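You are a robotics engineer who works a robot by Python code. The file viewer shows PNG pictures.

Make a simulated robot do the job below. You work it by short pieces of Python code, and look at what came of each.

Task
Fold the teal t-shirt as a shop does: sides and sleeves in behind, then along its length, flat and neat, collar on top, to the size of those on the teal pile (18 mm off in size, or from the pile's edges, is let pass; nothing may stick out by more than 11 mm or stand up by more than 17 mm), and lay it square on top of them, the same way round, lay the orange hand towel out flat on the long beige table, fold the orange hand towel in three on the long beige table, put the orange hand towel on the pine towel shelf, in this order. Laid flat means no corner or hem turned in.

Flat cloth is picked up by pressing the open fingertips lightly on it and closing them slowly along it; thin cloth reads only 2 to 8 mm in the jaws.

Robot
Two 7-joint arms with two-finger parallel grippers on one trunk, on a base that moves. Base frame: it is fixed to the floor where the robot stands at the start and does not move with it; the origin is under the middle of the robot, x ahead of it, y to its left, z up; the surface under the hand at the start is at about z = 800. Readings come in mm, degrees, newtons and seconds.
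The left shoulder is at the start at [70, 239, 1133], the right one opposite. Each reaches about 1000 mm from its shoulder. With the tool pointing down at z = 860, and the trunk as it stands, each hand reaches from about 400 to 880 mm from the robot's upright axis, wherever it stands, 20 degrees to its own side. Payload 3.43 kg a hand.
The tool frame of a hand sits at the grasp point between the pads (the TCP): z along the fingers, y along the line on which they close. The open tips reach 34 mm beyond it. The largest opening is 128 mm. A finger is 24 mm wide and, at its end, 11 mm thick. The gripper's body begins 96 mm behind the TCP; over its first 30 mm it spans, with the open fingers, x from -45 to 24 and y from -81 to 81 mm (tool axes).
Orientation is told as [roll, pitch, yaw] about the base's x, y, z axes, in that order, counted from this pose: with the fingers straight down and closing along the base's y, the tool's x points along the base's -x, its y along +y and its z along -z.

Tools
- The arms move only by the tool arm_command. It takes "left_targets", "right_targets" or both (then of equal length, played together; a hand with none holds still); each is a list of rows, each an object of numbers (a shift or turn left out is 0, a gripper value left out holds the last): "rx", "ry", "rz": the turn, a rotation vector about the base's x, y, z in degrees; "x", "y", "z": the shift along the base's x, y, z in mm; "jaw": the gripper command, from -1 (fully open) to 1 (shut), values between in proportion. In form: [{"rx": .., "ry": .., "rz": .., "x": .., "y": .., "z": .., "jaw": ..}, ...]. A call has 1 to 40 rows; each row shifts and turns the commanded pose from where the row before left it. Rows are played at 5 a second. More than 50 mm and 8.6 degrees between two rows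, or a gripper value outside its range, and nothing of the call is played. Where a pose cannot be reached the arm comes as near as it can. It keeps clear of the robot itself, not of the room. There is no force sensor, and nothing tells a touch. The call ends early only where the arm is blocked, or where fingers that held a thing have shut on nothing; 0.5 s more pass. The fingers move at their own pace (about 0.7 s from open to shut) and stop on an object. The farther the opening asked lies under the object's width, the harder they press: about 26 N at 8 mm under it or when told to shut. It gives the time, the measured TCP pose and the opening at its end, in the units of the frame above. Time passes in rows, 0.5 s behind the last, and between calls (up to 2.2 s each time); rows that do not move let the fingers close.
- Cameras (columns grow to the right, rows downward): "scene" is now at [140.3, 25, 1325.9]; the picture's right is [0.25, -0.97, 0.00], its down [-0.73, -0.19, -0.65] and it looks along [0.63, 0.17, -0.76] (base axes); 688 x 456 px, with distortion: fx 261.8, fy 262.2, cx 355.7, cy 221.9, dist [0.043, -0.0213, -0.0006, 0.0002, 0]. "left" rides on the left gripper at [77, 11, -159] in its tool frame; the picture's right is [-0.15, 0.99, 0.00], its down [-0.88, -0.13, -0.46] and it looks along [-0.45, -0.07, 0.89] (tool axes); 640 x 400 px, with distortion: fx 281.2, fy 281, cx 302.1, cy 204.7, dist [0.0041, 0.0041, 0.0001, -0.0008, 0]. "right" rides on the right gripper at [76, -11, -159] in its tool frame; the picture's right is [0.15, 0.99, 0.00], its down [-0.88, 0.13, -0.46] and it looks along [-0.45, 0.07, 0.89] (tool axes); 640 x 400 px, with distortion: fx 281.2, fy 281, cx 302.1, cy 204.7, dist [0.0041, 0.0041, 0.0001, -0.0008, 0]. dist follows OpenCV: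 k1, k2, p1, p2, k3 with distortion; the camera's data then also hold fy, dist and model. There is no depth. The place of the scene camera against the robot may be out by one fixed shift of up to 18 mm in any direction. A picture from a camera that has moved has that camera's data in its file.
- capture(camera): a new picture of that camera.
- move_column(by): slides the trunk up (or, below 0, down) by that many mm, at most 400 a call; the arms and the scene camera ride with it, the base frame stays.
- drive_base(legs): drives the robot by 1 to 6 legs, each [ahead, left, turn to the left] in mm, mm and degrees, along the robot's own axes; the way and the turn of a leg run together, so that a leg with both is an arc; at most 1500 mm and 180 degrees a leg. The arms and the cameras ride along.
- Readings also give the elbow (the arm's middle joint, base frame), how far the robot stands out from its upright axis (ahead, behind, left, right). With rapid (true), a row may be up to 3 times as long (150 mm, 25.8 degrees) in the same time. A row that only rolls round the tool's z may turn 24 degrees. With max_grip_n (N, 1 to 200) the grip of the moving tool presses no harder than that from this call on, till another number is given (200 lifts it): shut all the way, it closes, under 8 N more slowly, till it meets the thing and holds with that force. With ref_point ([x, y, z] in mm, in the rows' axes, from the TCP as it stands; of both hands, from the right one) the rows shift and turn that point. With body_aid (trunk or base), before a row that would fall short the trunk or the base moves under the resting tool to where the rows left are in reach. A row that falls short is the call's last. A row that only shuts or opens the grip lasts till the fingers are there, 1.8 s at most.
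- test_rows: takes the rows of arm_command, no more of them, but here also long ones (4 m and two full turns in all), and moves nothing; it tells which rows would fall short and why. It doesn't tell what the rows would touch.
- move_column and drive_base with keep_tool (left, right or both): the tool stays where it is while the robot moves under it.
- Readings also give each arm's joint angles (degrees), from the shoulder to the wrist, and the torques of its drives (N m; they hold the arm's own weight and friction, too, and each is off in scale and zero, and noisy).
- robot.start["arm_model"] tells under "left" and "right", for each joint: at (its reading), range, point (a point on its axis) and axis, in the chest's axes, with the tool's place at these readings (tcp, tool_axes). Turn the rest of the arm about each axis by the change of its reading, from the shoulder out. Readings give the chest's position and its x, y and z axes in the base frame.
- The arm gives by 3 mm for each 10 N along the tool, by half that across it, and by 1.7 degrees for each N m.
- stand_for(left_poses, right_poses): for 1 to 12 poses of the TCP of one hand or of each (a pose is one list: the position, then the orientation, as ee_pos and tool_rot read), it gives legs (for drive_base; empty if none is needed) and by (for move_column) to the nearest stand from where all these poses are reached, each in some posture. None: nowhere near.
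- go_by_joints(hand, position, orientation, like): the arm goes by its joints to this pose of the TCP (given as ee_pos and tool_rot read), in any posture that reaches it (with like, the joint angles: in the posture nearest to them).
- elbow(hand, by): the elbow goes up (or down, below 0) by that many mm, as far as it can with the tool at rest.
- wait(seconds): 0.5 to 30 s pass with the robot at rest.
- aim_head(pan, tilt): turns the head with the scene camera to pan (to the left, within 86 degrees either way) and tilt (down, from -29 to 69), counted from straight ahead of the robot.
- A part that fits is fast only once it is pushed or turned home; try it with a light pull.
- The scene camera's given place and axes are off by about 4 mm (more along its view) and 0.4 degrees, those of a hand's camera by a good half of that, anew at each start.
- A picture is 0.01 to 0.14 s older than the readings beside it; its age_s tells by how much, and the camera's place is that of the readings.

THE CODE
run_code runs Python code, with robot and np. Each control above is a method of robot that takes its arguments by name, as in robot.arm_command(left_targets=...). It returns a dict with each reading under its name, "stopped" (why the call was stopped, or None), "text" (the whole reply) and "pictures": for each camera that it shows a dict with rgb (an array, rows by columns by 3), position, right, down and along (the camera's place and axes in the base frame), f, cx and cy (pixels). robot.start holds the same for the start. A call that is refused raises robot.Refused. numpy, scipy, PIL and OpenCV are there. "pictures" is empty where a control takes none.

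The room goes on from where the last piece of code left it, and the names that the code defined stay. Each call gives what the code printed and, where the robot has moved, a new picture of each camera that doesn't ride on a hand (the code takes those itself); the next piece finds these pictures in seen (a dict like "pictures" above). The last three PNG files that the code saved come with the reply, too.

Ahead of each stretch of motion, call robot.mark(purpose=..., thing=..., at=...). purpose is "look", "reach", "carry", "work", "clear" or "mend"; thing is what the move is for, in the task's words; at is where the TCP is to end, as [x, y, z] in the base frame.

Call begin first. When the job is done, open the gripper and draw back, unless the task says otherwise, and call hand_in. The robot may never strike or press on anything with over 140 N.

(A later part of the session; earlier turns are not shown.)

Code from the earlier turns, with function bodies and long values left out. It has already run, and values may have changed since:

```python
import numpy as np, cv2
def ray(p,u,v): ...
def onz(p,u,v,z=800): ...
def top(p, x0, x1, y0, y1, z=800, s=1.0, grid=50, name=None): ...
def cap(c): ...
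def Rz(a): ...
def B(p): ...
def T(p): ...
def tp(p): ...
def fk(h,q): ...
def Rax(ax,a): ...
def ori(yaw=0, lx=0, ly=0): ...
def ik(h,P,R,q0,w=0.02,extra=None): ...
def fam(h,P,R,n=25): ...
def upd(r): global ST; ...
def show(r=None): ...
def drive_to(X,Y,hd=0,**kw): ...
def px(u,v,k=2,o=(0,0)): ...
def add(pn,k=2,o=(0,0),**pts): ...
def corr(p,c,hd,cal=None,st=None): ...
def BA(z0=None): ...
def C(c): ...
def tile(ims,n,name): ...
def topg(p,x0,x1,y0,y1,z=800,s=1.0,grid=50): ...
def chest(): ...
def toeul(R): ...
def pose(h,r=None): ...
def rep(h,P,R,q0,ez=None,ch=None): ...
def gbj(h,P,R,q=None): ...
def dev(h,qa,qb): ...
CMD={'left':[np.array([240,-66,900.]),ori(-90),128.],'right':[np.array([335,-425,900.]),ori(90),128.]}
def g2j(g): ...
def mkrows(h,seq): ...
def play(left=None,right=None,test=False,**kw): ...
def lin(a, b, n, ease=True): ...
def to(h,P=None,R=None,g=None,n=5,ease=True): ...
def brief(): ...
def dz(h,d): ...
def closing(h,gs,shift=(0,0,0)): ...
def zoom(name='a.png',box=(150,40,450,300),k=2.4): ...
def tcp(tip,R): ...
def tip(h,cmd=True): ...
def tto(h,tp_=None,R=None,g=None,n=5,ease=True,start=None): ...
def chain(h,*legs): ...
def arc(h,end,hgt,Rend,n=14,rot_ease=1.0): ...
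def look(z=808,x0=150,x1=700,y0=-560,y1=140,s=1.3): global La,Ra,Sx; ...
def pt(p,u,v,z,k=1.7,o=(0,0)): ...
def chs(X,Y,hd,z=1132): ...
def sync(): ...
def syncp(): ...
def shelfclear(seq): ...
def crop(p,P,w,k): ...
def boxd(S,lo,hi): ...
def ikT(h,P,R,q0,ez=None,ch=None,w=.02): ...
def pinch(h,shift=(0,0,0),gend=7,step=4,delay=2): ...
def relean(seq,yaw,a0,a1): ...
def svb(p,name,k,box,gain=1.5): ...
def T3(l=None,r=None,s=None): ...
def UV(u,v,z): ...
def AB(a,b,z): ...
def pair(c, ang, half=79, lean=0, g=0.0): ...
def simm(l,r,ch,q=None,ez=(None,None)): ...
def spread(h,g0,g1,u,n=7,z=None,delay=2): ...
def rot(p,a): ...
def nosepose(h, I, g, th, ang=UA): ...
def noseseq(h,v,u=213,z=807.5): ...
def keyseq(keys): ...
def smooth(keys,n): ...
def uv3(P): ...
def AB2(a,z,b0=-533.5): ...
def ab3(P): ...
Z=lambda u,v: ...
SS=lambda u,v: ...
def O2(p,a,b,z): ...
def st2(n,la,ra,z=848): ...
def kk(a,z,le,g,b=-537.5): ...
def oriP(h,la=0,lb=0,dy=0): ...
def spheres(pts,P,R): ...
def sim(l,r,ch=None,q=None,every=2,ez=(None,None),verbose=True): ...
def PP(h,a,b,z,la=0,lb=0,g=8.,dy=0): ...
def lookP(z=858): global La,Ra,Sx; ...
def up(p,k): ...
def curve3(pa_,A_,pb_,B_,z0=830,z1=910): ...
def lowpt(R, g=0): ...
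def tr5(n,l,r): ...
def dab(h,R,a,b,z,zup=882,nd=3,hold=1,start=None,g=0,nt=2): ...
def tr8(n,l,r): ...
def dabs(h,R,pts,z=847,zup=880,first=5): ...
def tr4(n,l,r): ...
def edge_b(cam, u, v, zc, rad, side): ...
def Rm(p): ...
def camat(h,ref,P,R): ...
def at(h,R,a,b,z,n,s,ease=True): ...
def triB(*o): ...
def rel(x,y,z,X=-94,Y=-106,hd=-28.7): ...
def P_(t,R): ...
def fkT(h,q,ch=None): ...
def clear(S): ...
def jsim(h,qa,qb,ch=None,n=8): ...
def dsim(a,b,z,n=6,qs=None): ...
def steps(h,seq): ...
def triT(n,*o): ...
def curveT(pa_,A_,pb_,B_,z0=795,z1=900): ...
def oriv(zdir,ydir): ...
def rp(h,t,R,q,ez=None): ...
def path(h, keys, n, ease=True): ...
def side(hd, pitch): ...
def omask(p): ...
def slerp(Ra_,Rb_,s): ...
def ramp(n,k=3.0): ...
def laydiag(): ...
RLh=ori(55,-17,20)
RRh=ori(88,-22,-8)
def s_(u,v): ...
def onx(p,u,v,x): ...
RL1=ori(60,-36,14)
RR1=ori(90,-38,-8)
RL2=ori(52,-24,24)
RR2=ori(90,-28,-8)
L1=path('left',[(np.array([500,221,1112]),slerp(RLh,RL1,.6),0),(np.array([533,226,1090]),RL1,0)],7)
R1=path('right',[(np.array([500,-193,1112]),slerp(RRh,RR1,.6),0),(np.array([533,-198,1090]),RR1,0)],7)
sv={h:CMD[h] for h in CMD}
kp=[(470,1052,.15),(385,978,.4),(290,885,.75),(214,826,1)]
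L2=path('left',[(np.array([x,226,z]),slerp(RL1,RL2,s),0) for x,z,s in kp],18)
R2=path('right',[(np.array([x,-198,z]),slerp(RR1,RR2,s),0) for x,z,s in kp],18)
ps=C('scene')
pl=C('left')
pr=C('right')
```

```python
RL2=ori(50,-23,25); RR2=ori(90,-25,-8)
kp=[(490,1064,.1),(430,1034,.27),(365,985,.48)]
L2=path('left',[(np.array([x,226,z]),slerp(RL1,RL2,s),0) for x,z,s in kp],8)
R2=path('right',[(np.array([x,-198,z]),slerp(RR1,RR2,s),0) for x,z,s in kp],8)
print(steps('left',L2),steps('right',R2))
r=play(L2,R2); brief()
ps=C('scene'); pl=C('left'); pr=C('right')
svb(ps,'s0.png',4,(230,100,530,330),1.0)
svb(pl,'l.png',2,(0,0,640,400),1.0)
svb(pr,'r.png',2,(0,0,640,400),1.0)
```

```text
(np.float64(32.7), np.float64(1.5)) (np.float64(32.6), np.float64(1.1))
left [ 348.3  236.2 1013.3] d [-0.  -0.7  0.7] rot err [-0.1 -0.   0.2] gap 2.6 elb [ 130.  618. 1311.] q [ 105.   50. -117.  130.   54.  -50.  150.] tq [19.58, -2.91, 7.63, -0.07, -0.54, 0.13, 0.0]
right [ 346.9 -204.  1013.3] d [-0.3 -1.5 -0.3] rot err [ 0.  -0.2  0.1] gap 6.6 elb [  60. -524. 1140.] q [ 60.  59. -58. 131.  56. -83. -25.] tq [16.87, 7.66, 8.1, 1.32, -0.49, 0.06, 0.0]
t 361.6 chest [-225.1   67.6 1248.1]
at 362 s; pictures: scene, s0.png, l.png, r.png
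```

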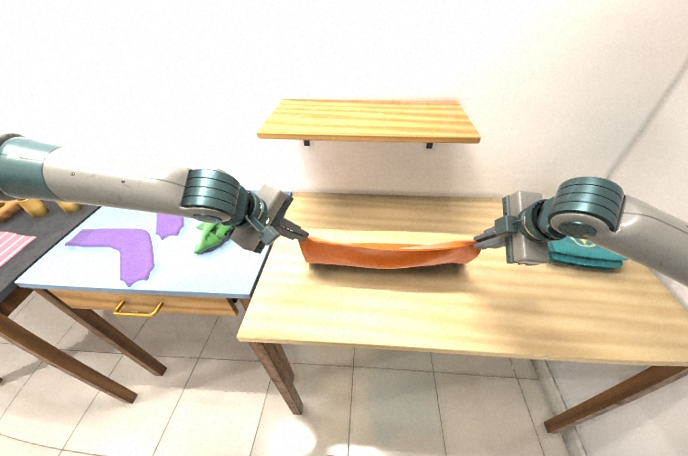

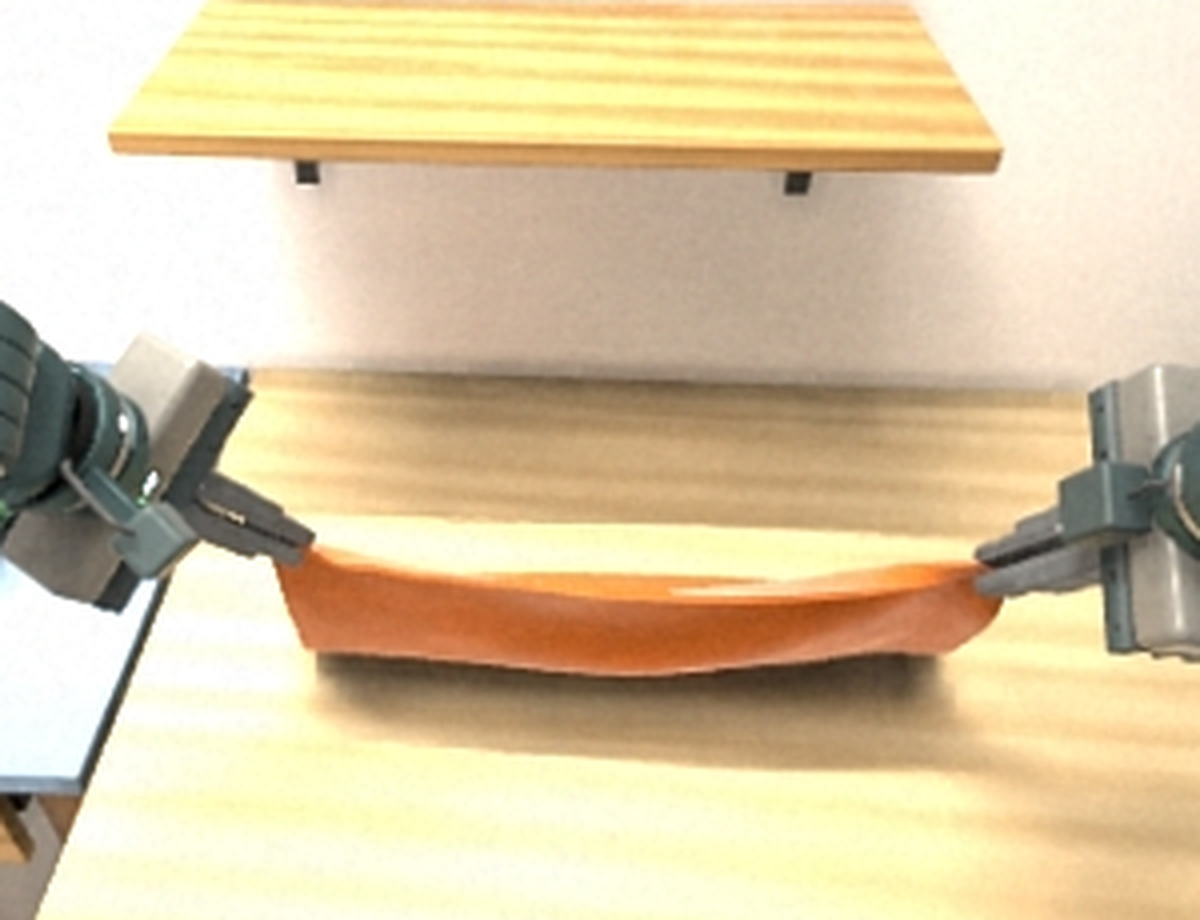

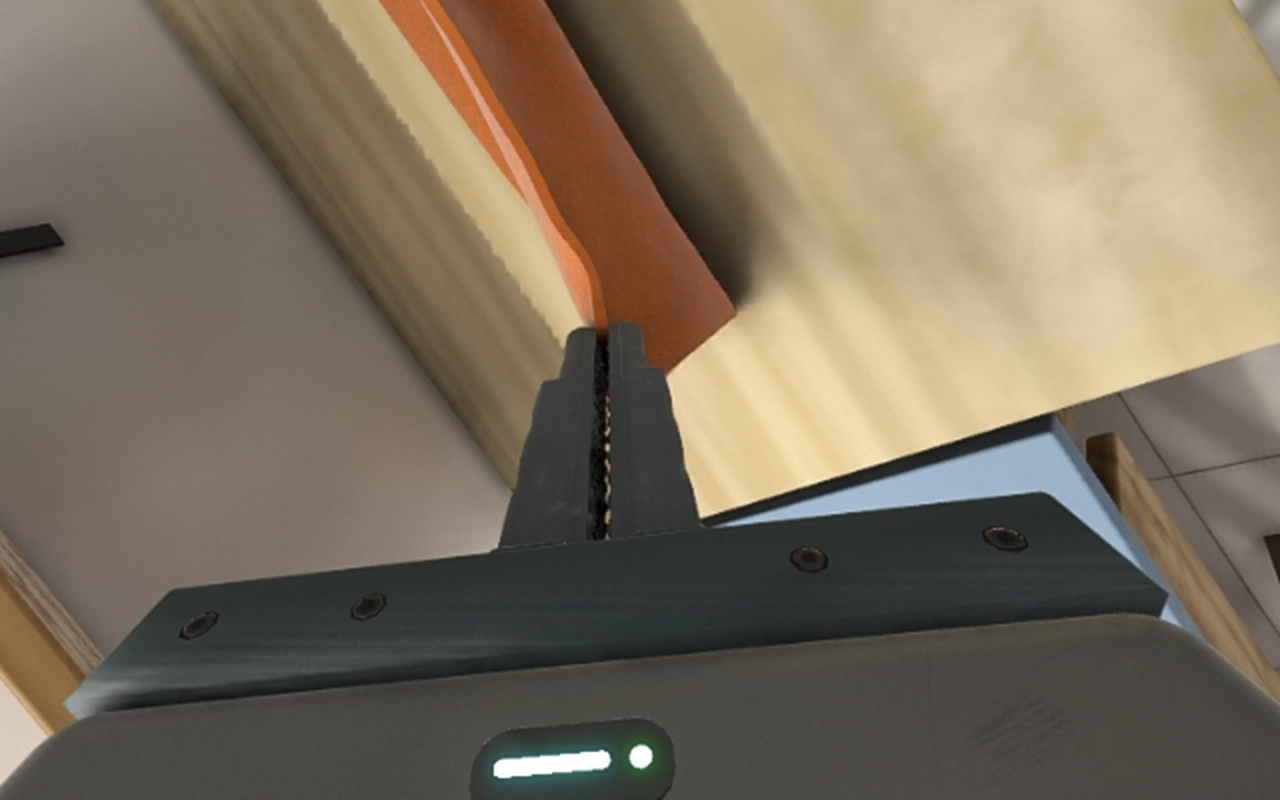

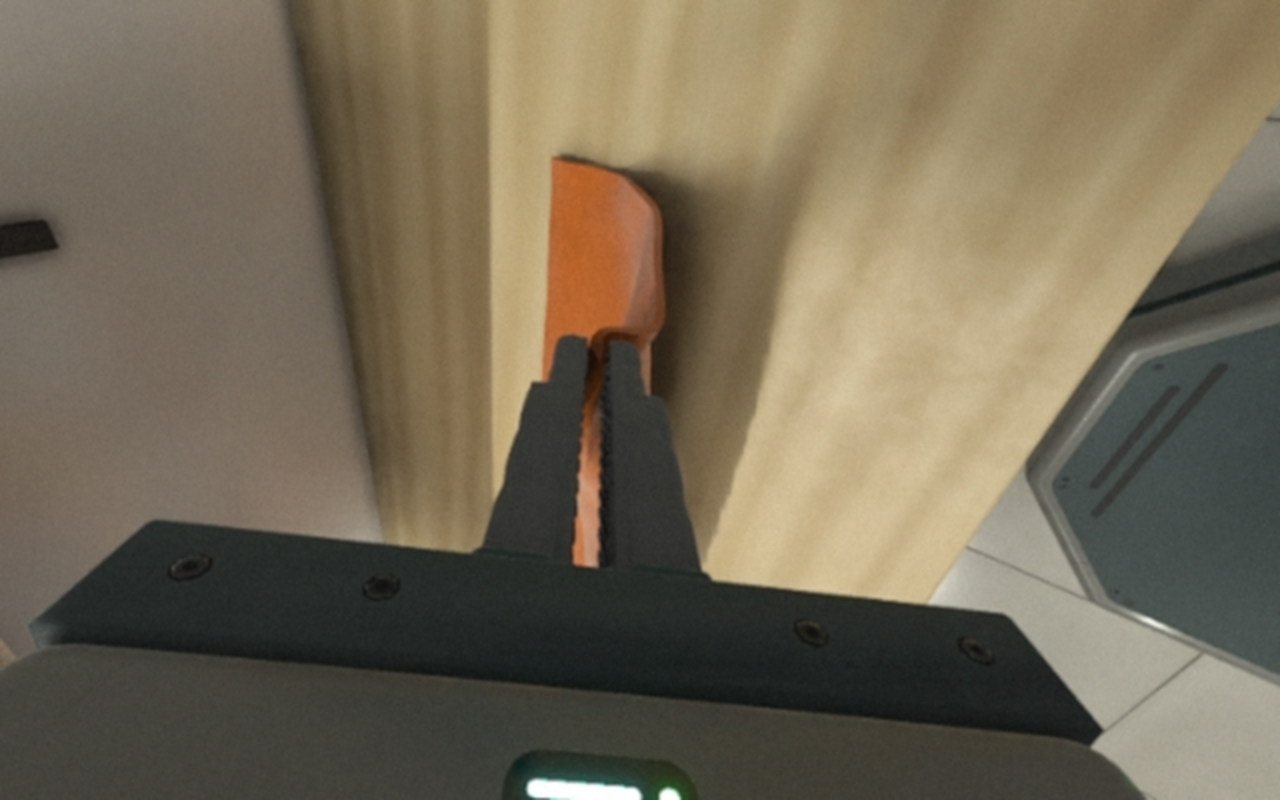

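```python
print(onz(pr,277,79,803), onz(ps,*s_(600,573),803))
kp=[(300,920,.7),(250,862,.88),(212,828,1)]
L2=path('left',[(np.array([x,227,z]),slerp(RL1,RL2,s),0) for x,z,s in kp],11)
R2=path('right',[(np.array([x,-199,z]),slerp(RR1,RR2,s),0) for x,z,s in kp],11)
print(steps('left',L2),steps('right',R2))
r=play(L2,R2); brief()
ps=C('scene'); pl=C('left'); pr=C('right')
svb(ps,'s0.png',4,(230,180,560,380),1.0)
svb(pl,'l.png',2,(0,0,640,400),1.0)
svb(pr,'r.png',2,(0,0,640,400),1.0)
```

```text
[ 524.92924614 -223.51349828  803.        ] [521.19605218  22.41257676 803.        ]
(np.float64(24.1), np.float64(1.0)) (np.float64(24.0), np.float64(0.8))
left [199.  240.4 856.4] d [-0.2 -0.6  0.2] rot err [ 0.1  0.1 -0.1] gap 2.6 elb [  79.  655. 1166.] q [  74.   58. -115.  140.   25.  -51.  154.] tq [14.79, 2.86, 5.45, 5.04, -0.46, 0.19, -0.02]
right [ 197.4 -204.5  858. ] d [-0.2 -0.9 -0.5] rot err [ 0.1 -0.  -0. ] gap 6.6 elb [ -27. -551. 1095.] q [ 37.  66. -69. 143.  34. -74. -13.] tq [10.53, 12.61, 5.63, 4.46, -0.37, 0.0, -0.04]
t 364.6 chest [-226.1   67.8 1247.9]
at 365 s; pictures: scene, s0.png, l.png, r.png
```

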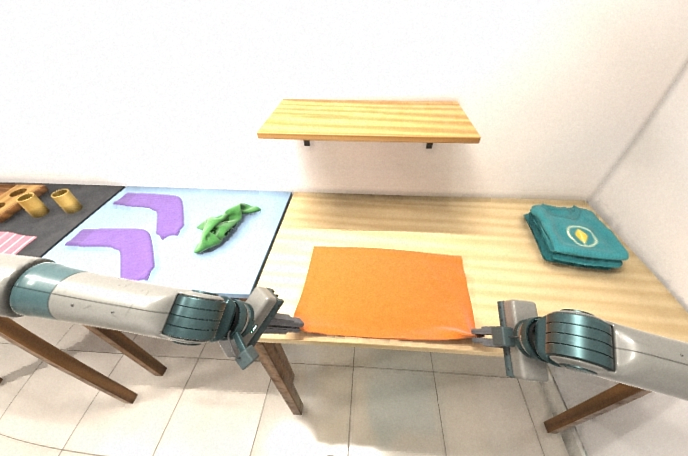

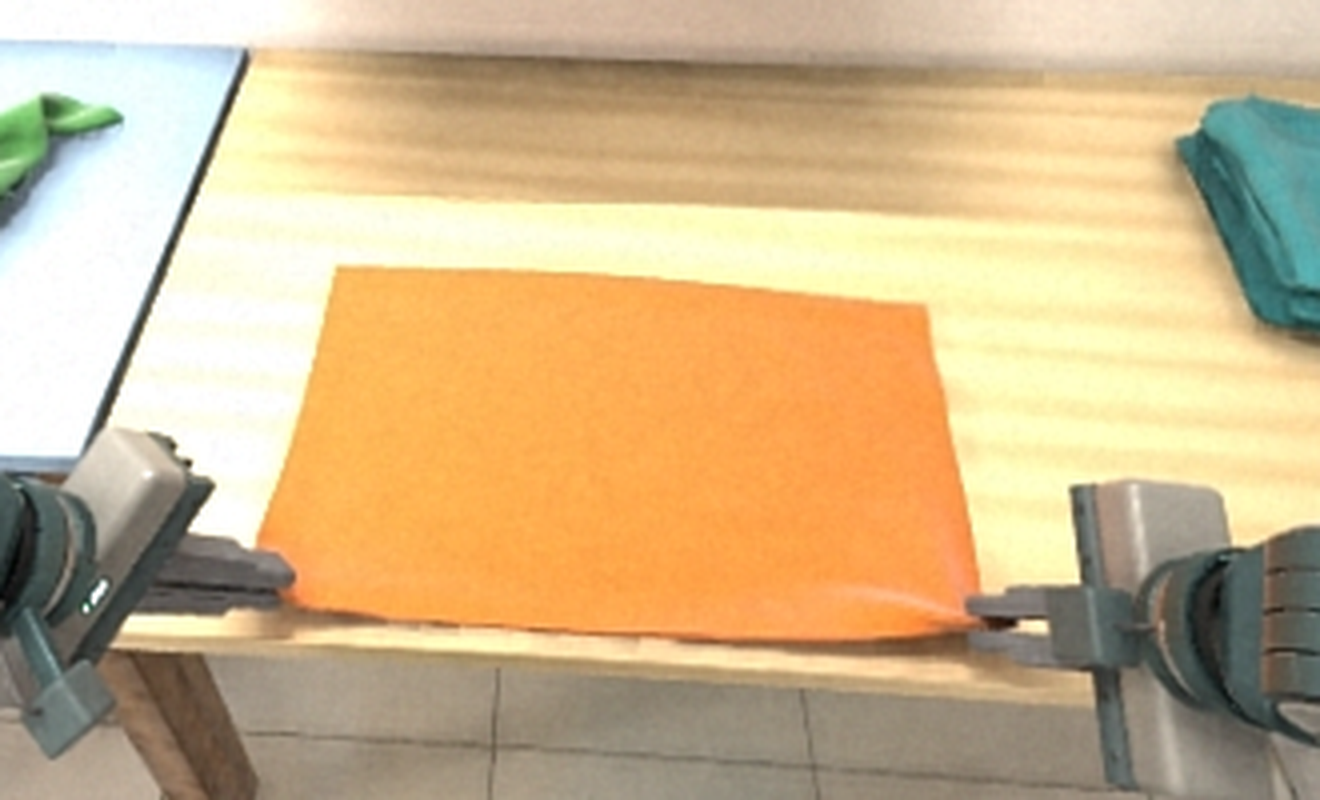

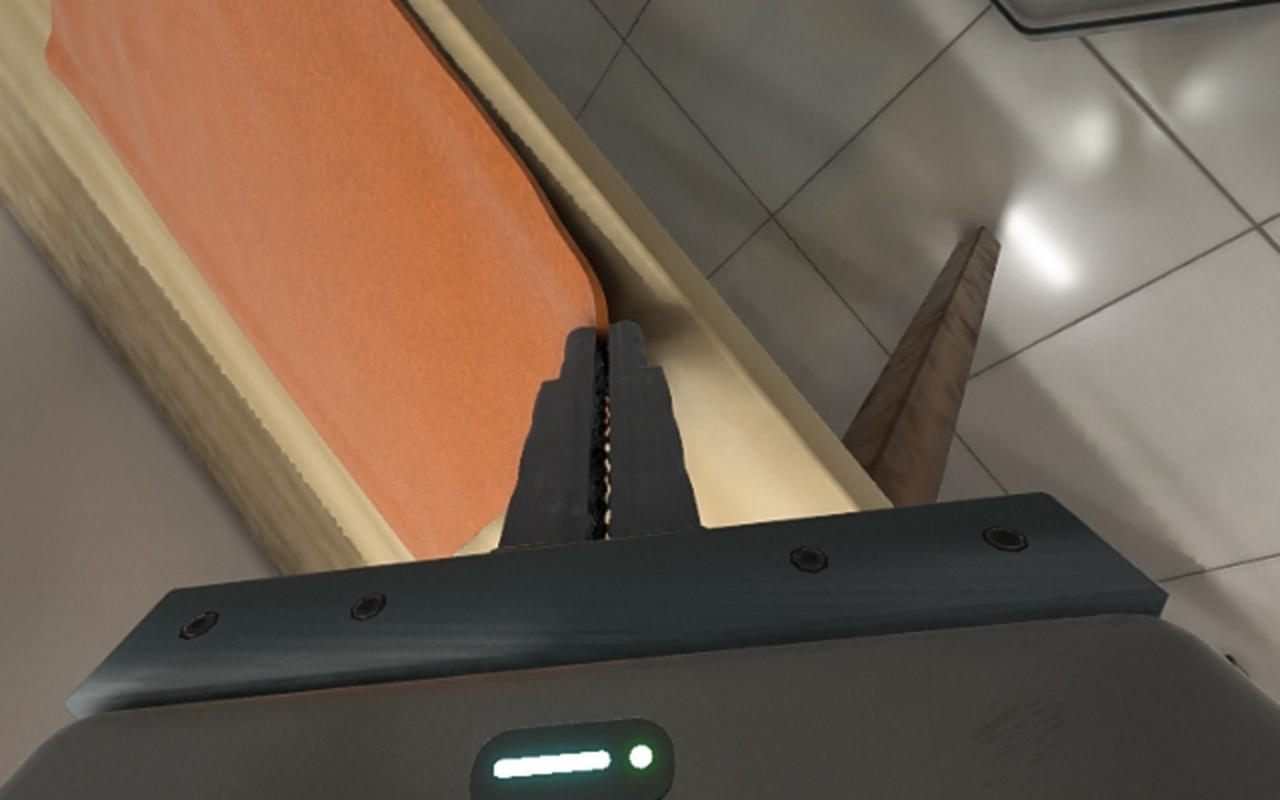

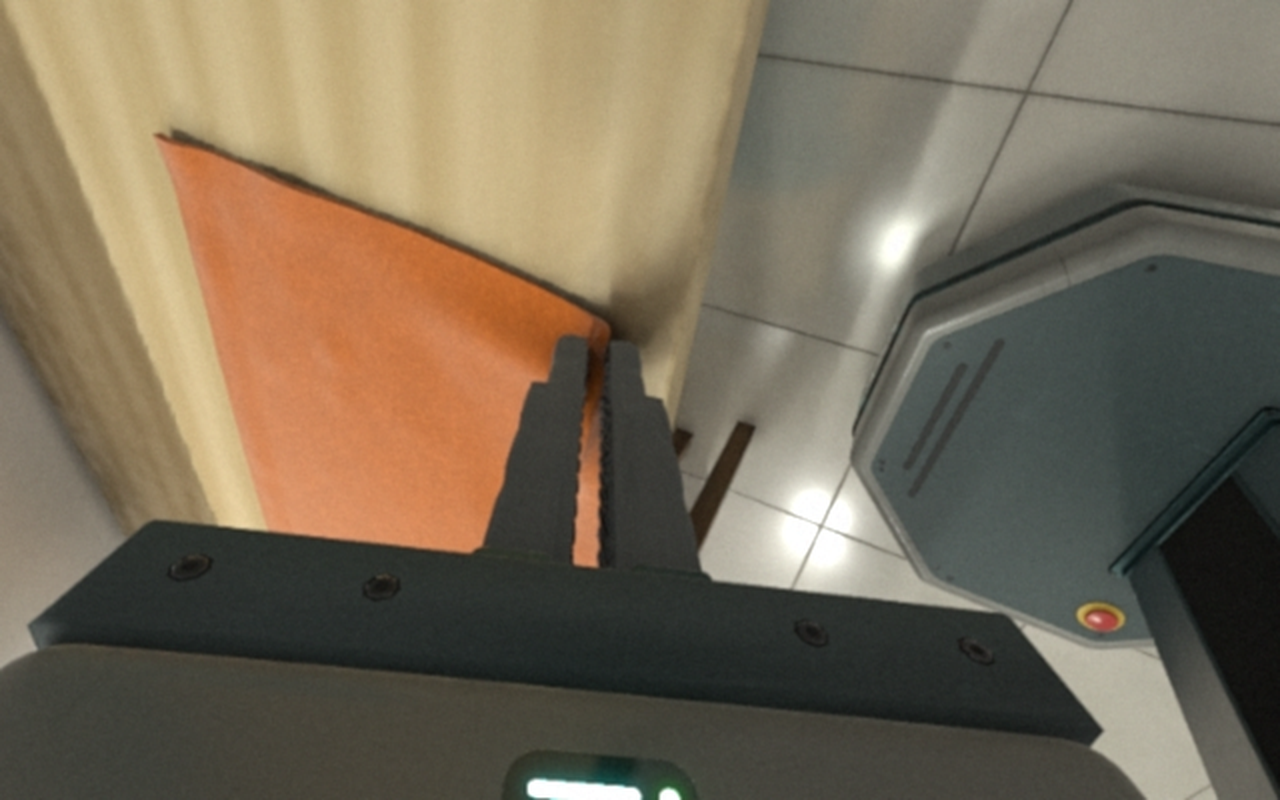

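```python
robot.mark(purpose='clear',thing='orange hand towel',at=B(tcp([200,-235,885],ori(85,-8,-8))).tolist())
tl,tr=tip('left'),tip('right')
L=chain('left',dict(tp_=tl+[-1,0,-1],g=30,n=2),dict(tp_=tl+[-3,2,0],n=2),dict(tp_=tl+[-24,16,3],R=ori(50,-16,25),n=3),dict(tp_=tl+[-14,40,58],R=ori(45,-10,20),g=36,n=4))
R_=chain('right',dict(tp_=tr+[-1,0,-1],g=30,n=2),dict(tp_=tr+[-3,-1,0],n=2),dict(tp_=tr+[-26,-10,3],R=ori(90,-15,-9),n=3),dict(tp_=tr+[-12,-36,58],R=ori(85,-8,-8),g=36,n=4))
print(steps('left',L),steps('right',R_)); sim(L,R_,every=3)
r=play(L,R_); brief()
ps=C('scene'); pl=C('left'); pr=C('right')
top(ps,150,600,-320,340,z=803,s=2,grid=50,name='t.png')
svb(pl,'l.png',2,(0,0,640,400),1.2)
svb(pr,'r.png',2,(0,0,640,400),1.2)
```

```text
(np.float64(19.1), np.float64(2.9)) (np.float64(19.6), np.float64(4.2))
0  l q[74, 58, -115, 140, 25, -50, 153] e0 el[78, 655, 1167] r q[38, 66, -69, 143, 34, -75, -13] e0 el[-23, -550, 1092] rw/bw/shelf/arms/table [186, 577, 356, 400, 96]
3  l q[74, 59, -115, 140, 25, -50, 153] e0 el[75, 657, 1167] r q[37, 66, -69, 143, 34, -75, -13] e0 el[-25, -551, 1093] rw/bw/shelf/arms/table [185, 579, 358, 403, 97]
6  l q[79, 61, -118, 140, 37, -46, 146] e0 el[68, 666, 1191] r q[41, 68, -68, 141, 49, -75, -18] e0 el[-23, -558, 1112] rw/bw/shelf/arms/table [178, 577, 353, 432, 111]
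9  l q[91, 61, -119, 140, 58, -50, 133] e0 el[72, 668, 1239] r q[48, 69, -63, 138, 66, -81, -20] e0 el[-13, -562, 1138] rw/bw/shelf/arms/table [174, 550, 314, 458, 156]
10  l q[94, 61, -119, 140, 62, -51, 130] e0 el[73, 667, 1249] r q[50, 69, -63, 137, 70, -82, -20] e0 el[-10, -563, 1143] rw/bw/shelf/arms/table [173, 544, 305, 465, 168]
left [191.9 278.2 918. ] d [-0.4 -0.4  0.6] rot err [-0.   0.1 -0.1] gap 35.6 elb [  76.  666. 1257.] q [  96.   60. -122.  140.   62.  -50.  132.] tq [16.15, -1.12, 6.15, 2.36, -0.08, 0.23, -0.06]
right [ 195.1 -240.9  918.9] d [-0.2 -1.2 -0.4] rot err [-0.2 -0.2 -0.1] gap 35.6 elb [ -15. -563. 1148.] q [ 50.  70. -63. 138.  69. -82. -20.] tq [12.58, 10.22, 7.04, 1.74, -0.04, -0.1, 0.02]
t 367.7 chest [-226.    67.8 1248.5]
at 368 s; pictures: scene, t.png, l.png, r.png
```

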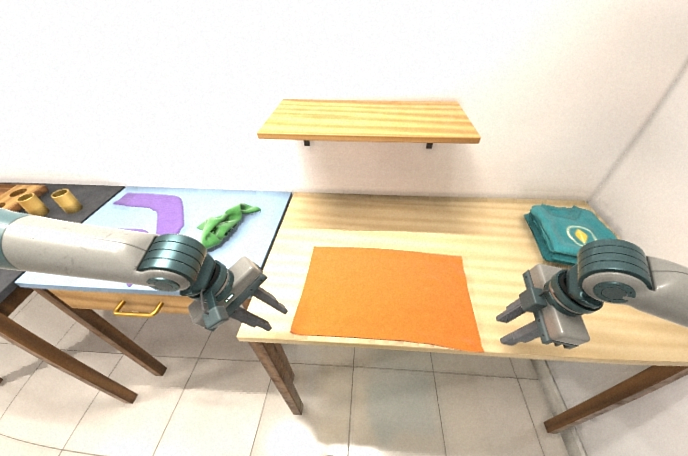

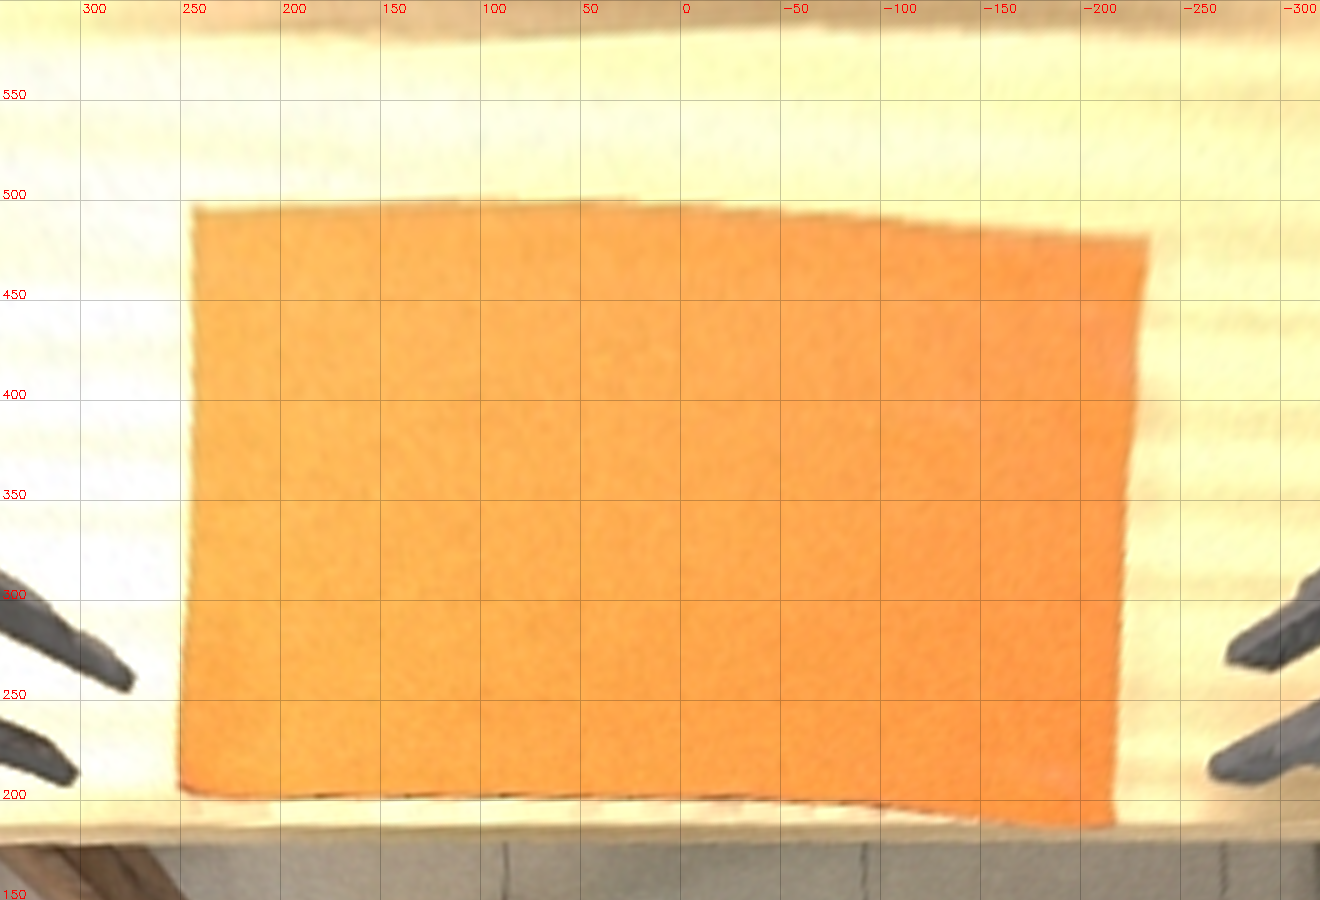

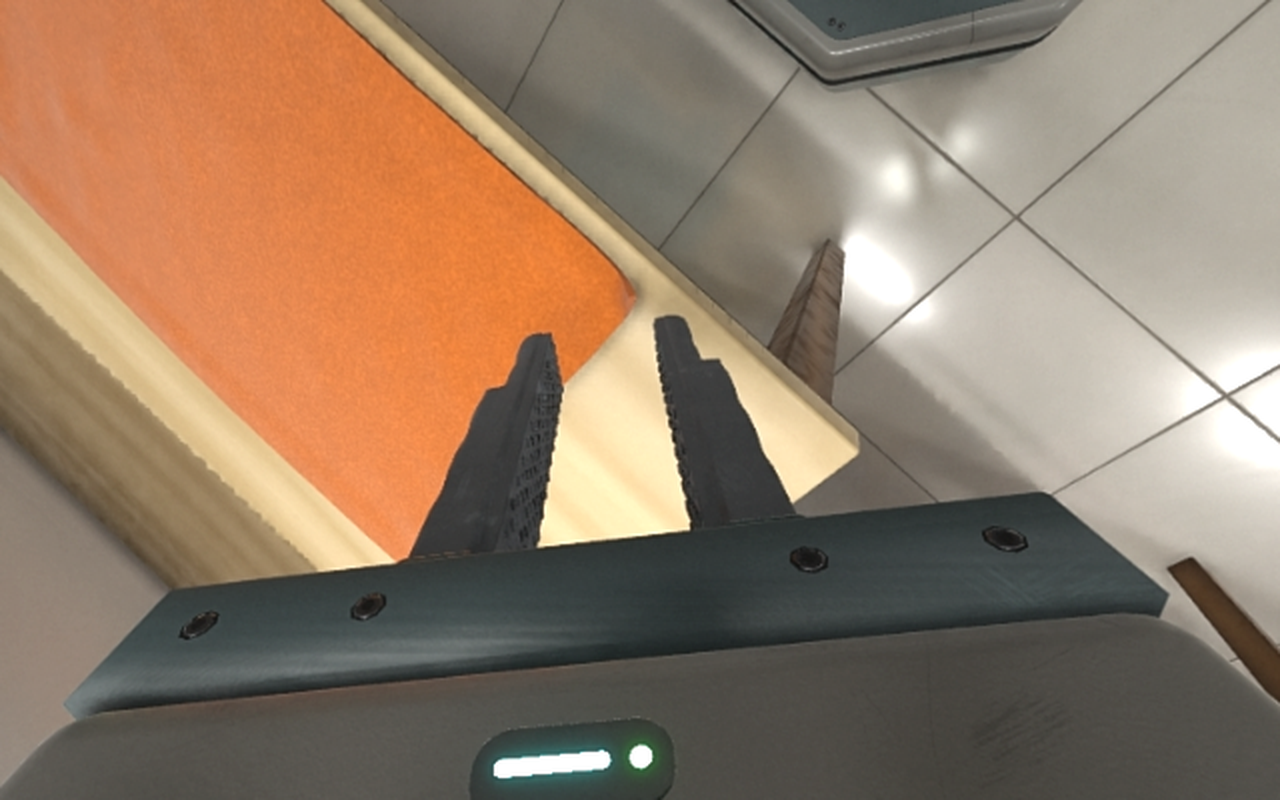

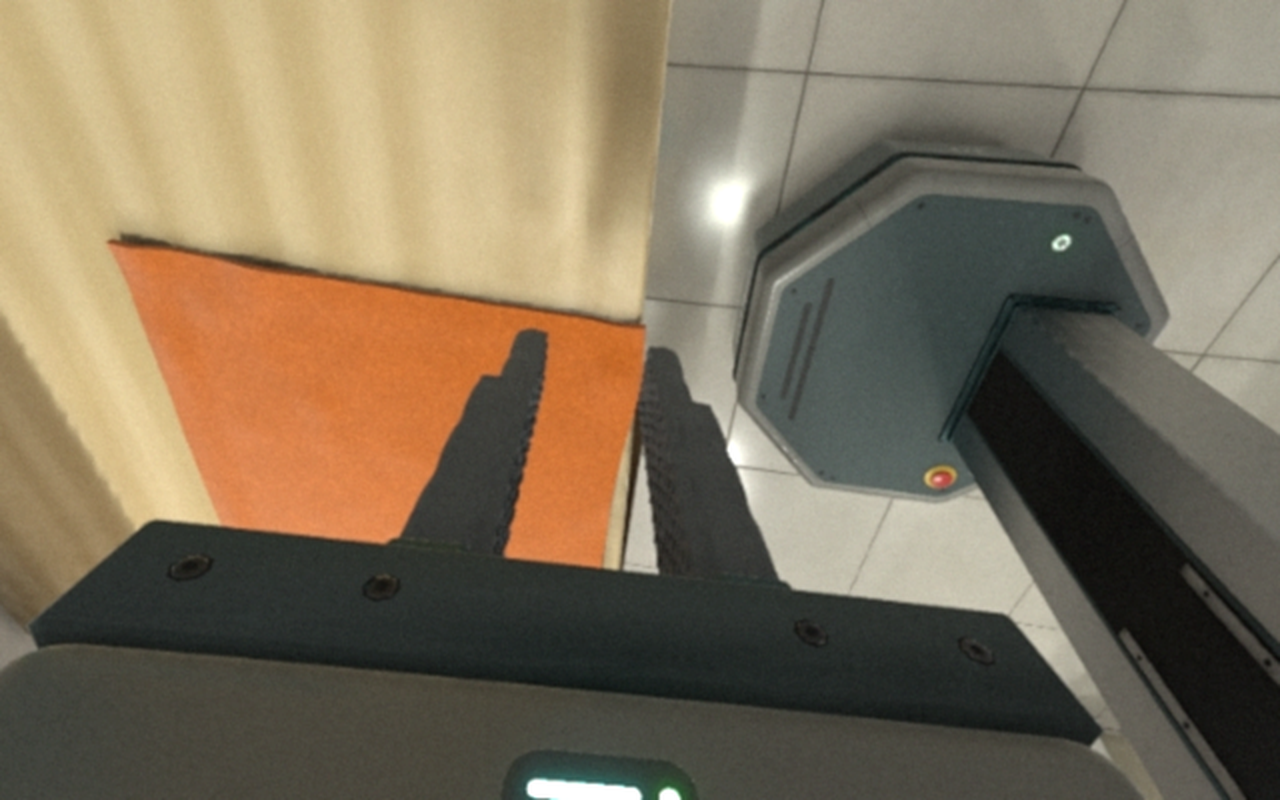

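```python
svb(pl,'l.png',12,(275,115,345,185),1.2)
svb(ps,'s0.png',20,(278,312,318,346),0.9)
svb(pr,'r.png',10,(290,135,350,195),1.4)
triT('B',(pl,*px(636,296)),(ps,291,332.5))
for nm,p,uv in[('C',pr,px(644,327)),('D',pr,px(109,241))]: print(nm,onz(p,*uv,803).round(1))
```

```text
B [206.6 249.1 797.8] [[-0.3, 0.2], [-0.0, 0.1]]
C [ 189.1 -213.8  803. ]
D [ 484.8 -229.8  803. ]
at 368 s; pictures: l.png, s0.png, r.png
```

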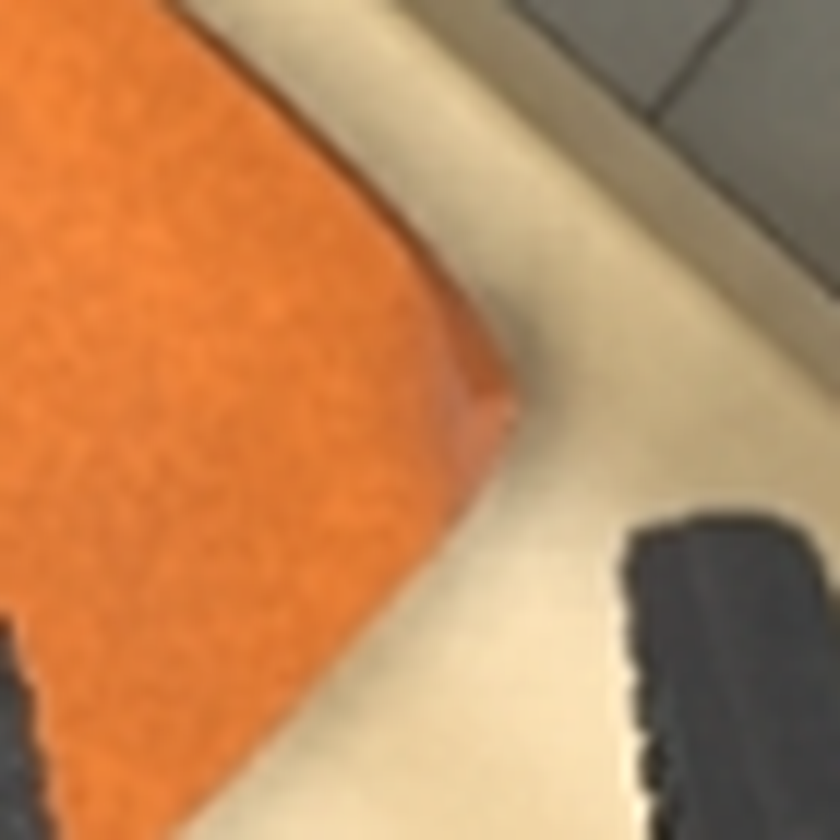

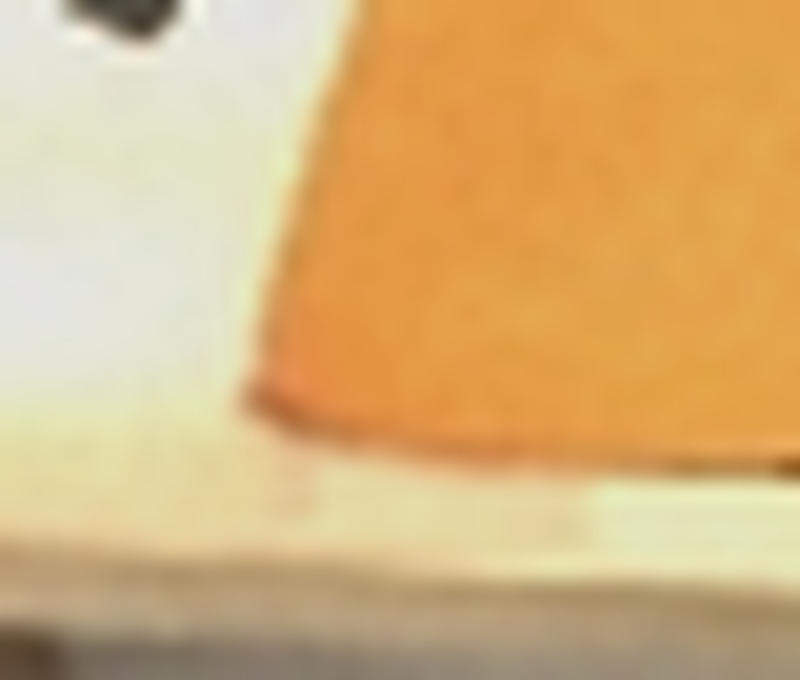

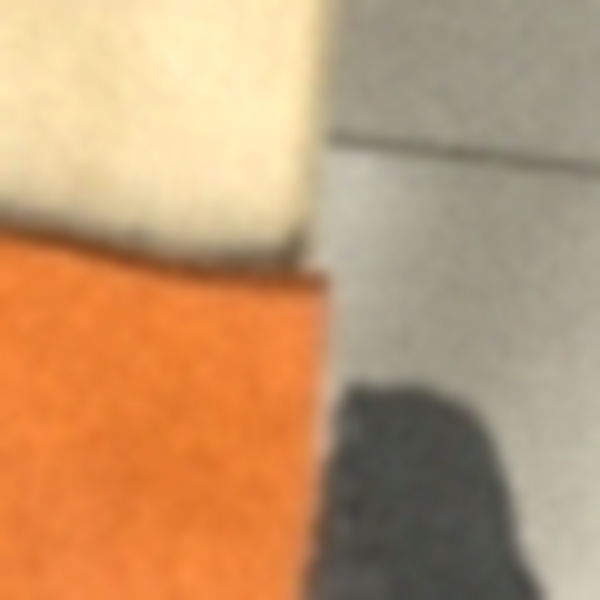

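```python
def seqT(keys,n=4):
    o=[]
    for (a,Ra),(b,Rb) in zip(keys[:-1],keys[1:]):
        for i in range(1,n+1):
            s=i/n;R=slerp(Ra,Rb,s);o.append((tcp(np.array(a,float)*(1-s)+np.array(b,float)*s,R),R,20))
    return o
def foldkeys(x,yaw,h,le=28):
    return [(tip(h),CMD[h][1]),((x,-210,850),ori(yaw,0,-3.5)),((x,-210,801),ori(yaw,0,-3.5)),((x,-70,915),ori(yaw,0,10)),((x,70,820),ori(yaw,0,le)),((x,110,860),ori(yaw,0,20)),((x,238,801),ori(yaw,0,3.5)),((x,85,925),ori(yaw,0,-10)),((x,-70,835),ori(yaw,0,-le)),((x,-110,870),ori(yaw,0,-le))]
Ls=seqT(foldkeys(238,0,'left')); Rs_=seqT(foldkeys(442,180,'right'))
for c in [(-226,68,0,1248),(-170,40,15,1248)]:
    print(c); sim([Ls[0]]+Ls,[Rs_[0]]+Rs_,ch=chs(*c),every=4)
```

```text
(-226, 68, 0, 1248)
0  l q[94, 36, -117, 135, 64, -57, 140] e0 el[213, 531, 1259] r q[55, 63, -65, 126, 73, -84, -49] e0 el[37, -541, 1132] rw/bw/shelf/arms/table [195, 483, 250, 314, 166]
4  l q[77, -23, -97, 68, 80, -87, 92] e0 el[220, 109, 1162] r q[68, 41, -74, 85, 76, -88, -138] e0 el[171, -429, 1127] rw/bw/shelf/arms/table [306, 261, 68, 48, 154]
8  l q[67, -23, -92, 65, 68, -91, 88] e0 el[199, 108, 1099] r q[64, 40, -75, 82, 74, -84, -140] e0 el[168, -421, 1105] rw/bw/shelf/arms/table [312, 261, 88, 45, 105]
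12  l q[71, 5, -80, 107, 72, -93, 98] e0 el[256, 308, 1114] r q[77, 21, -79, 84, 72, -103, -120] e0 el[249, -300, 1162] rw/bw/shelf/arms/table [421, 261, 21, 86, 212]
16  l q[55, 35, -78, 120, 65, -68, 80] e0 el[154, 524, 1041] r q[73, -9, -92, 49, 62, -104, -121] e0 el[247, -71, 1125] rw/bw/shelf/arms/table [588, 261, 94, 83, 89]
20  l q[61, 36, -78, 124, 70, -78, 84] e0 el[172, 532, 1080] r q[75, -9, -86, 53, 66, -103, -119] e0 el[254, -77, 1146] rw/bw/shelf/arms/table [586, 261, 67, 88, 143]
24  l q[61, 44, -85, 123, 66, -85, 78] e0 el[141, 578, 1093] r q[71, -20, -82, 32, 66, -85, -127] e0 el[218, 7, 1126] rw/bw/shelf/arms/table [612, 261, 87, 77, 105]
28  l q[77, 13, -85, 114, 81, -107, 100] e0 el[262, 374, 1156] r q[73, 13, -71, 79, 76, -92, -118] e0 el[257, -240, 1136] rw/bw/shelf/arms/table [477, 261, 14, 94, 222]
32  l q[72, -19, -98, 72, 76, -111, 93] e0 el[222, 138, 1122] r q[57, 35, -61, 83, 84, -77, -141] e0 el[167, -393, 1062] rw/bw/shelf/arms/table [340, 261, 85, 44, 104]
36  l q[72, -23, -92, 67, 73, -115, 91] e6 el[211, 108, 1131] r q[59, 39, -60, 84, 87, -80, -143] e0 el[158, -419, 1081] rw/bw/shelf/arms/table [317, 261, 73, 45, 139]
(-170, 40, 15, 1248)
0  l q[93, 24, -116, 134, 65, -57, 135] e0 el[193, 534, 1256] r q[45, 87, -68, 144, 68, -69, -35] e3 el[117, -574, 1221] rw/bw/shelf/arms/table [162, 483, 250, 314, 166]
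4  l q[63, -23, -90, 87, 64, -91, 93] e50 el[221, 187, 1079] r q[59, 66, -71, 110, 77, -83, -123] e0 el[236, -492, 1153] rw/bw/shelf/arms/table [244, 261, 68, 104, 154]
8  l q[55, -23, -90, 83, 55, -92, 88] e47 el[194, 179, 1031] r q[55, 64, -73, 107, 74, -78, -123] e0 el[236, -486, 1134] rw/bw/shelf/arms/table [250, 261, 89, 106, 105]
12  l q[63, -9, -78, 108, 67, -102, 93] e0 el[228, 294, 1064] r q[73, 42, -77, 108, 76, -105, -102] e0 el[346, -346, 1155] rw/bw/shelf/arms/table [379, 261, 21, 112, 189]
16  l q[48, 22, -73, 119, 64, -80, 71] e0 el[105, 498, 983] r q[70, 13, -89, 79, 68, -111, -98] e0 el[367, -129, 1106] rw/bw/shelf/arms/table [570, 261, 94, 112, 89]
20  l q[55, 23, -73, 123, 68, -89, 77] e0 el[130, 510, 1022] r q[72, 13, -84, 82, 70, -110, -97] e0 el[372, -128, 1124] rw/bw/shelf/arms/table [570, 261, 67, 112, 143]
24  l q[56, 31, -79, 122, 62, -95, 70] e0 el[98, 561, 1040] r q[68, 4, -81, 70, 66, -92, -101] e0 el[349, -70, 1090] rw/bw/shelf/arms/table [588, 261, 87, 112, 105]
28  l q[71, 1, -82, 115, 76, -115, 96] e0 el[239, 367, 1111] r q[69, 33, -69, 104, 76, -93, -99] e0 el[360, -283, 1125] rw/bw/shelf/arms/table [436, 261, 14, 112, 222]
32  l q[63, -23, -94, 84, 65, -115, 92] e31 el[219, 186, 1075] r q[49, 60, -63, 108, 85, -64, -126] e0 el[241, -467, 1102] rw/bw/shelf/arms/table [269, 261, 85, 112, 104]
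36  l q[65, -23, -90, 87, 67, -114, 93] e60 el[225, 188, 1088] r q[51, 65, -61, 109, 90, -65, -129] e0 el[224, -494, 1130] rw/bw/shelf/arms/table [242, 261, 73, 109, 139]
at 368 s; pictures: none, as the robot has not moved
```

```python
import time
rng={h:np.array(robot.start['arm_model'][h]['range'],float) for h in('left','right')}
def foldkeys(x,yaw,lx,le=25):
    return [((x,-210,801),ori(yaw,0,-3.5)),((x,-70,895),ori(yaw,lx,10)),((x,70,820),ori(yaw,lx,le)),((x,238,801),ori(yaw,0,3.5)),((x,85,905),ori(yaw,lx,-10)),((x,-70,835),ori(yaw,lx,-le))]
KL=foldkeys(240,0,-5);KR=foldkeys(438,180,-5)
res=[];t0=time.time()
for X in(-215,-180,-150):
  for Y in(-80,-40,0,40):
    for hd in(0,10,20):
        c=chs(X,Y,hd,1248);m=[];S={}
        for h,Ks,q0 in(('left',KL,[70,0,-95,90,70,-85,88]),('right',KR,[66,40,-80,85,74,-84,-130])):
            q_=np.array(q0,float);S[h]=[];mm=[]
            for t,R in Ks:
                P=tcp(t,R);q_,e,pts=ikT(h,P,R,q_,None,c);S[h].append(spheres(pts,P,R))
                mg=np.minimum(q_-rng[h][:,0],rng[h][:,1]-q_);mg[3]=min(mg[3],q_[3]-25)
                mm.append(mg.min()-e)
            m.append(min(mm))
        aa=min((np.linalg.norm(a[:,None,:3]-b[None,:,:3],axis=2)-a[:,None,3]-b[None,:,3]).min() for a,b in zip(S['left'],S['right']))
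        res.append((round(min(m)),X,Y,hd,round(m[0]),round(m[1]),round(aa)))
print(time.time()-t0)
for r_ in sorted(res)[::-1][:14]: print(r_)
```

```text
11.628263235092163
(5, -150, -40, 10, 5, 8, 97)
(5, -180, -40, 10, 5, 5, 91)
(4, -150, 40, 0, 4, 7, 74)
(4, -180, 40, 0, 4, 4, 67)
(1, -150, -80, 20, 1, 7, 106)
(1, -180, -80, 20, 1, 8, 102)
(0, -150, 0, 10, 0, 7, 92)
(0, -180, 0, 10, 0, 9, 84)
(0, -215, -80, 20, 0, 6, 93)
(-1, -150, 0, 0, 7, -1, 82)
(-2, -215, 40, 0, 4, -2, 56)
(-3, -150, -80, 10, 6, -3, 100)
(-3, -215, 0, 10, -3, 10, 78)
(-6, -215, -40, 10, 5, -6, 79)
at 368 s; pictures: none, as the robot has not moved
```

```python
top(pl,170,290,170,290,z=803.5,s=7,grid=10,name='t.png')
```

```text
at 368 s; pictures: t.png
```

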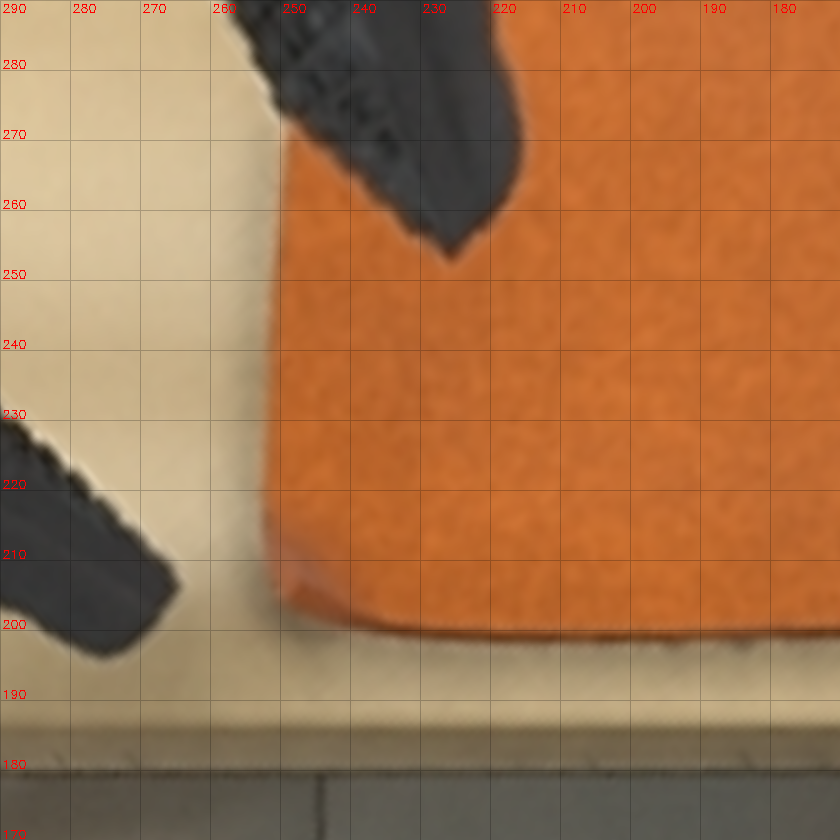

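```python
Rq=ori(45,-6,6); off=23.5*Rq[:,1]
robot.mark(purpose='work',thing='orange hand towel',at=B(tcp(np.array([203.5,250,803.4])-off,Rq)).tolist())
r=drive_to(-180,40,0); sync(); brief()
tl,tr=tip('left'),tip('right'); print(tl,tr,off)
La=path('left',[(np.array([220,240,830])-off,Rq,36),(np.array([217,236.5,807.5])-off,Rq,36)],5)
sv=CMD['left'];CMD['left']=list(La[-1])
Lb=chain('left',dict(tp_=np.array([204,249.5,805.2])-off,n=3,ease=False),dict(tp_=np.array([203,250.5,803.3])-off,n=2),dict(tp_=np.array([203,250.5,803.3])-off,n=1),dict(tp_=np.array([206,245,850])-off,n=3))
CMD['left']=sv
L=La+Lb
RRg=ori(183,0,-3.5)
R_=path('right',[(np.array([340,-250,895]),ori(135,-4,-6),36),(np.array([438,-218,845]),RRg,36)],len(L)+3)
L=L+[L[-1]]*3
print(steps('left',L),steps('right',R_)); q=sim(L,R_,every=3)
play(L,R_,test=True);
```

```text
left [241.3 249.6 918. ] d [0. 0. 0.] rot err [0. 0. 0.] gap 35.6 elb [ 126.  639. 1257.] q [  96.   60. -122.  140.   62.  -50.  132.] tq [15.4, -1.82, 5.58, 2.19, -0.03, 0.37, -0.07]
right [ 242.2 -269.7  918.7] d [0. 0. 0.] rot err [0. 0. 0.] gap 35.6 elb [  30. -591. 1148.] q [ 50.  70. -63. 138.  70. -81. -20.] tq [12.61, 10.28, 6.81, 1.83, -0.05, -0.07, -0.06]
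t 369.6 chest [-177.7   40.6 1248.5]
[246.95181306 237.99947713 886.55861756] [ 246.97218192 -264.93335658  885.36362584] [-16.43511627  16.43511627  -3.46755048]
(np.float64(26.5), np.float64(6.3)) (np.float64(18.1), np.float64(6.6))
0  l q[96, 58, -122, 140, 61, -52, 134] e0 el[141, 627, 1257] r q[51, 69, -63, 137, 70, -82, -23] e0 el[38, -590, 1145] rw/bw/shelf/arms/table [146, 493, 263, 457, 163]
3  l q[89, 44, -123, 136, 57, -63, 145] e0 el[216, 558, 1229] r q[55, 65, -64, 131, 73, -85, -43] e0 el[66, -577, 1141] rw/bw/shelf/arms/table [159, 462, 229, 408, 121]
6  l q[88, 45, -124, 137, 54, -63, 146] e0 el[210, 564, 1218] r q[59, 60, -66, 124, 75, -88, -64] e0 el[99, -559, 1137] rw/bw/shelf/arms/table [177, 431, 196, 402, 108]
9  l q[87, 46, -124, 138, 53, -63, 146] e0 el[205, 569, 1215] r q[62, 55, -68, 116, 76, -89, -87] e0 el[132, -536, 1134] rw/bw/shelf/arms/table [200, 372, 159, 396, 106]
12  l q[91, 47, -123, 140, 58, -64, 146] e0 el[206, 570, 1239] r q[65, 50, -71, 107, 76, -89, -110] e0 el[165, -508, 1128] rw/bw/shelf/arms/table [228, 315, 105, 377, 139]
15  l q[93, 47, -122, 141, 60, -65, 146] e0 el[206, 570, 1248] r q[66, 44, -74, 97, 75, -88, -131] e0 el[193, -476, 1120] rw/bw/shelf/arms/table [260, 270, 79, 369, 152]
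16  l q[93, 47, -122, 141, 60, -65, 146] e0 el[206, 570, 1248] r q[66, 43, -74, 96, 75, -88, -133] e0 el[197, -472, 1119] rw/bw/shelf/arms/table [264, 265, 74, 369, 149]
every row is in reach
at 370 s; pictures: scene
```

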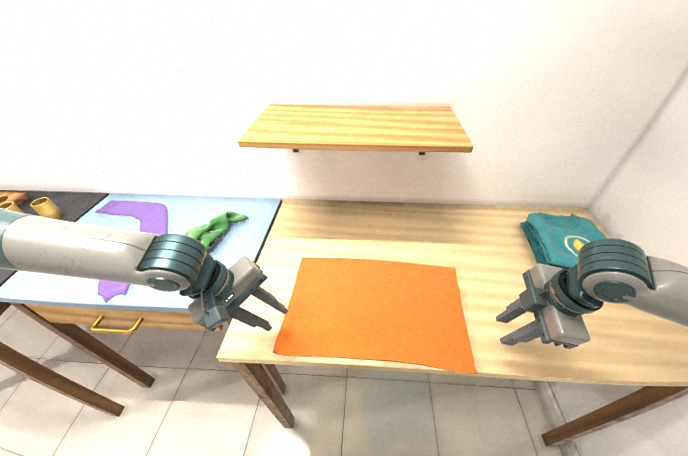

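```python
pl=C('left')
top(pl,170,290,170,290,z=803.5,s=5,grid=10,name='t0.png')
top(C('scene'),150,600,-320,340,z=803,s=2,grid=50,name='t.png')
```

```text
at 370 s; pictures: t0.png, t.png
```

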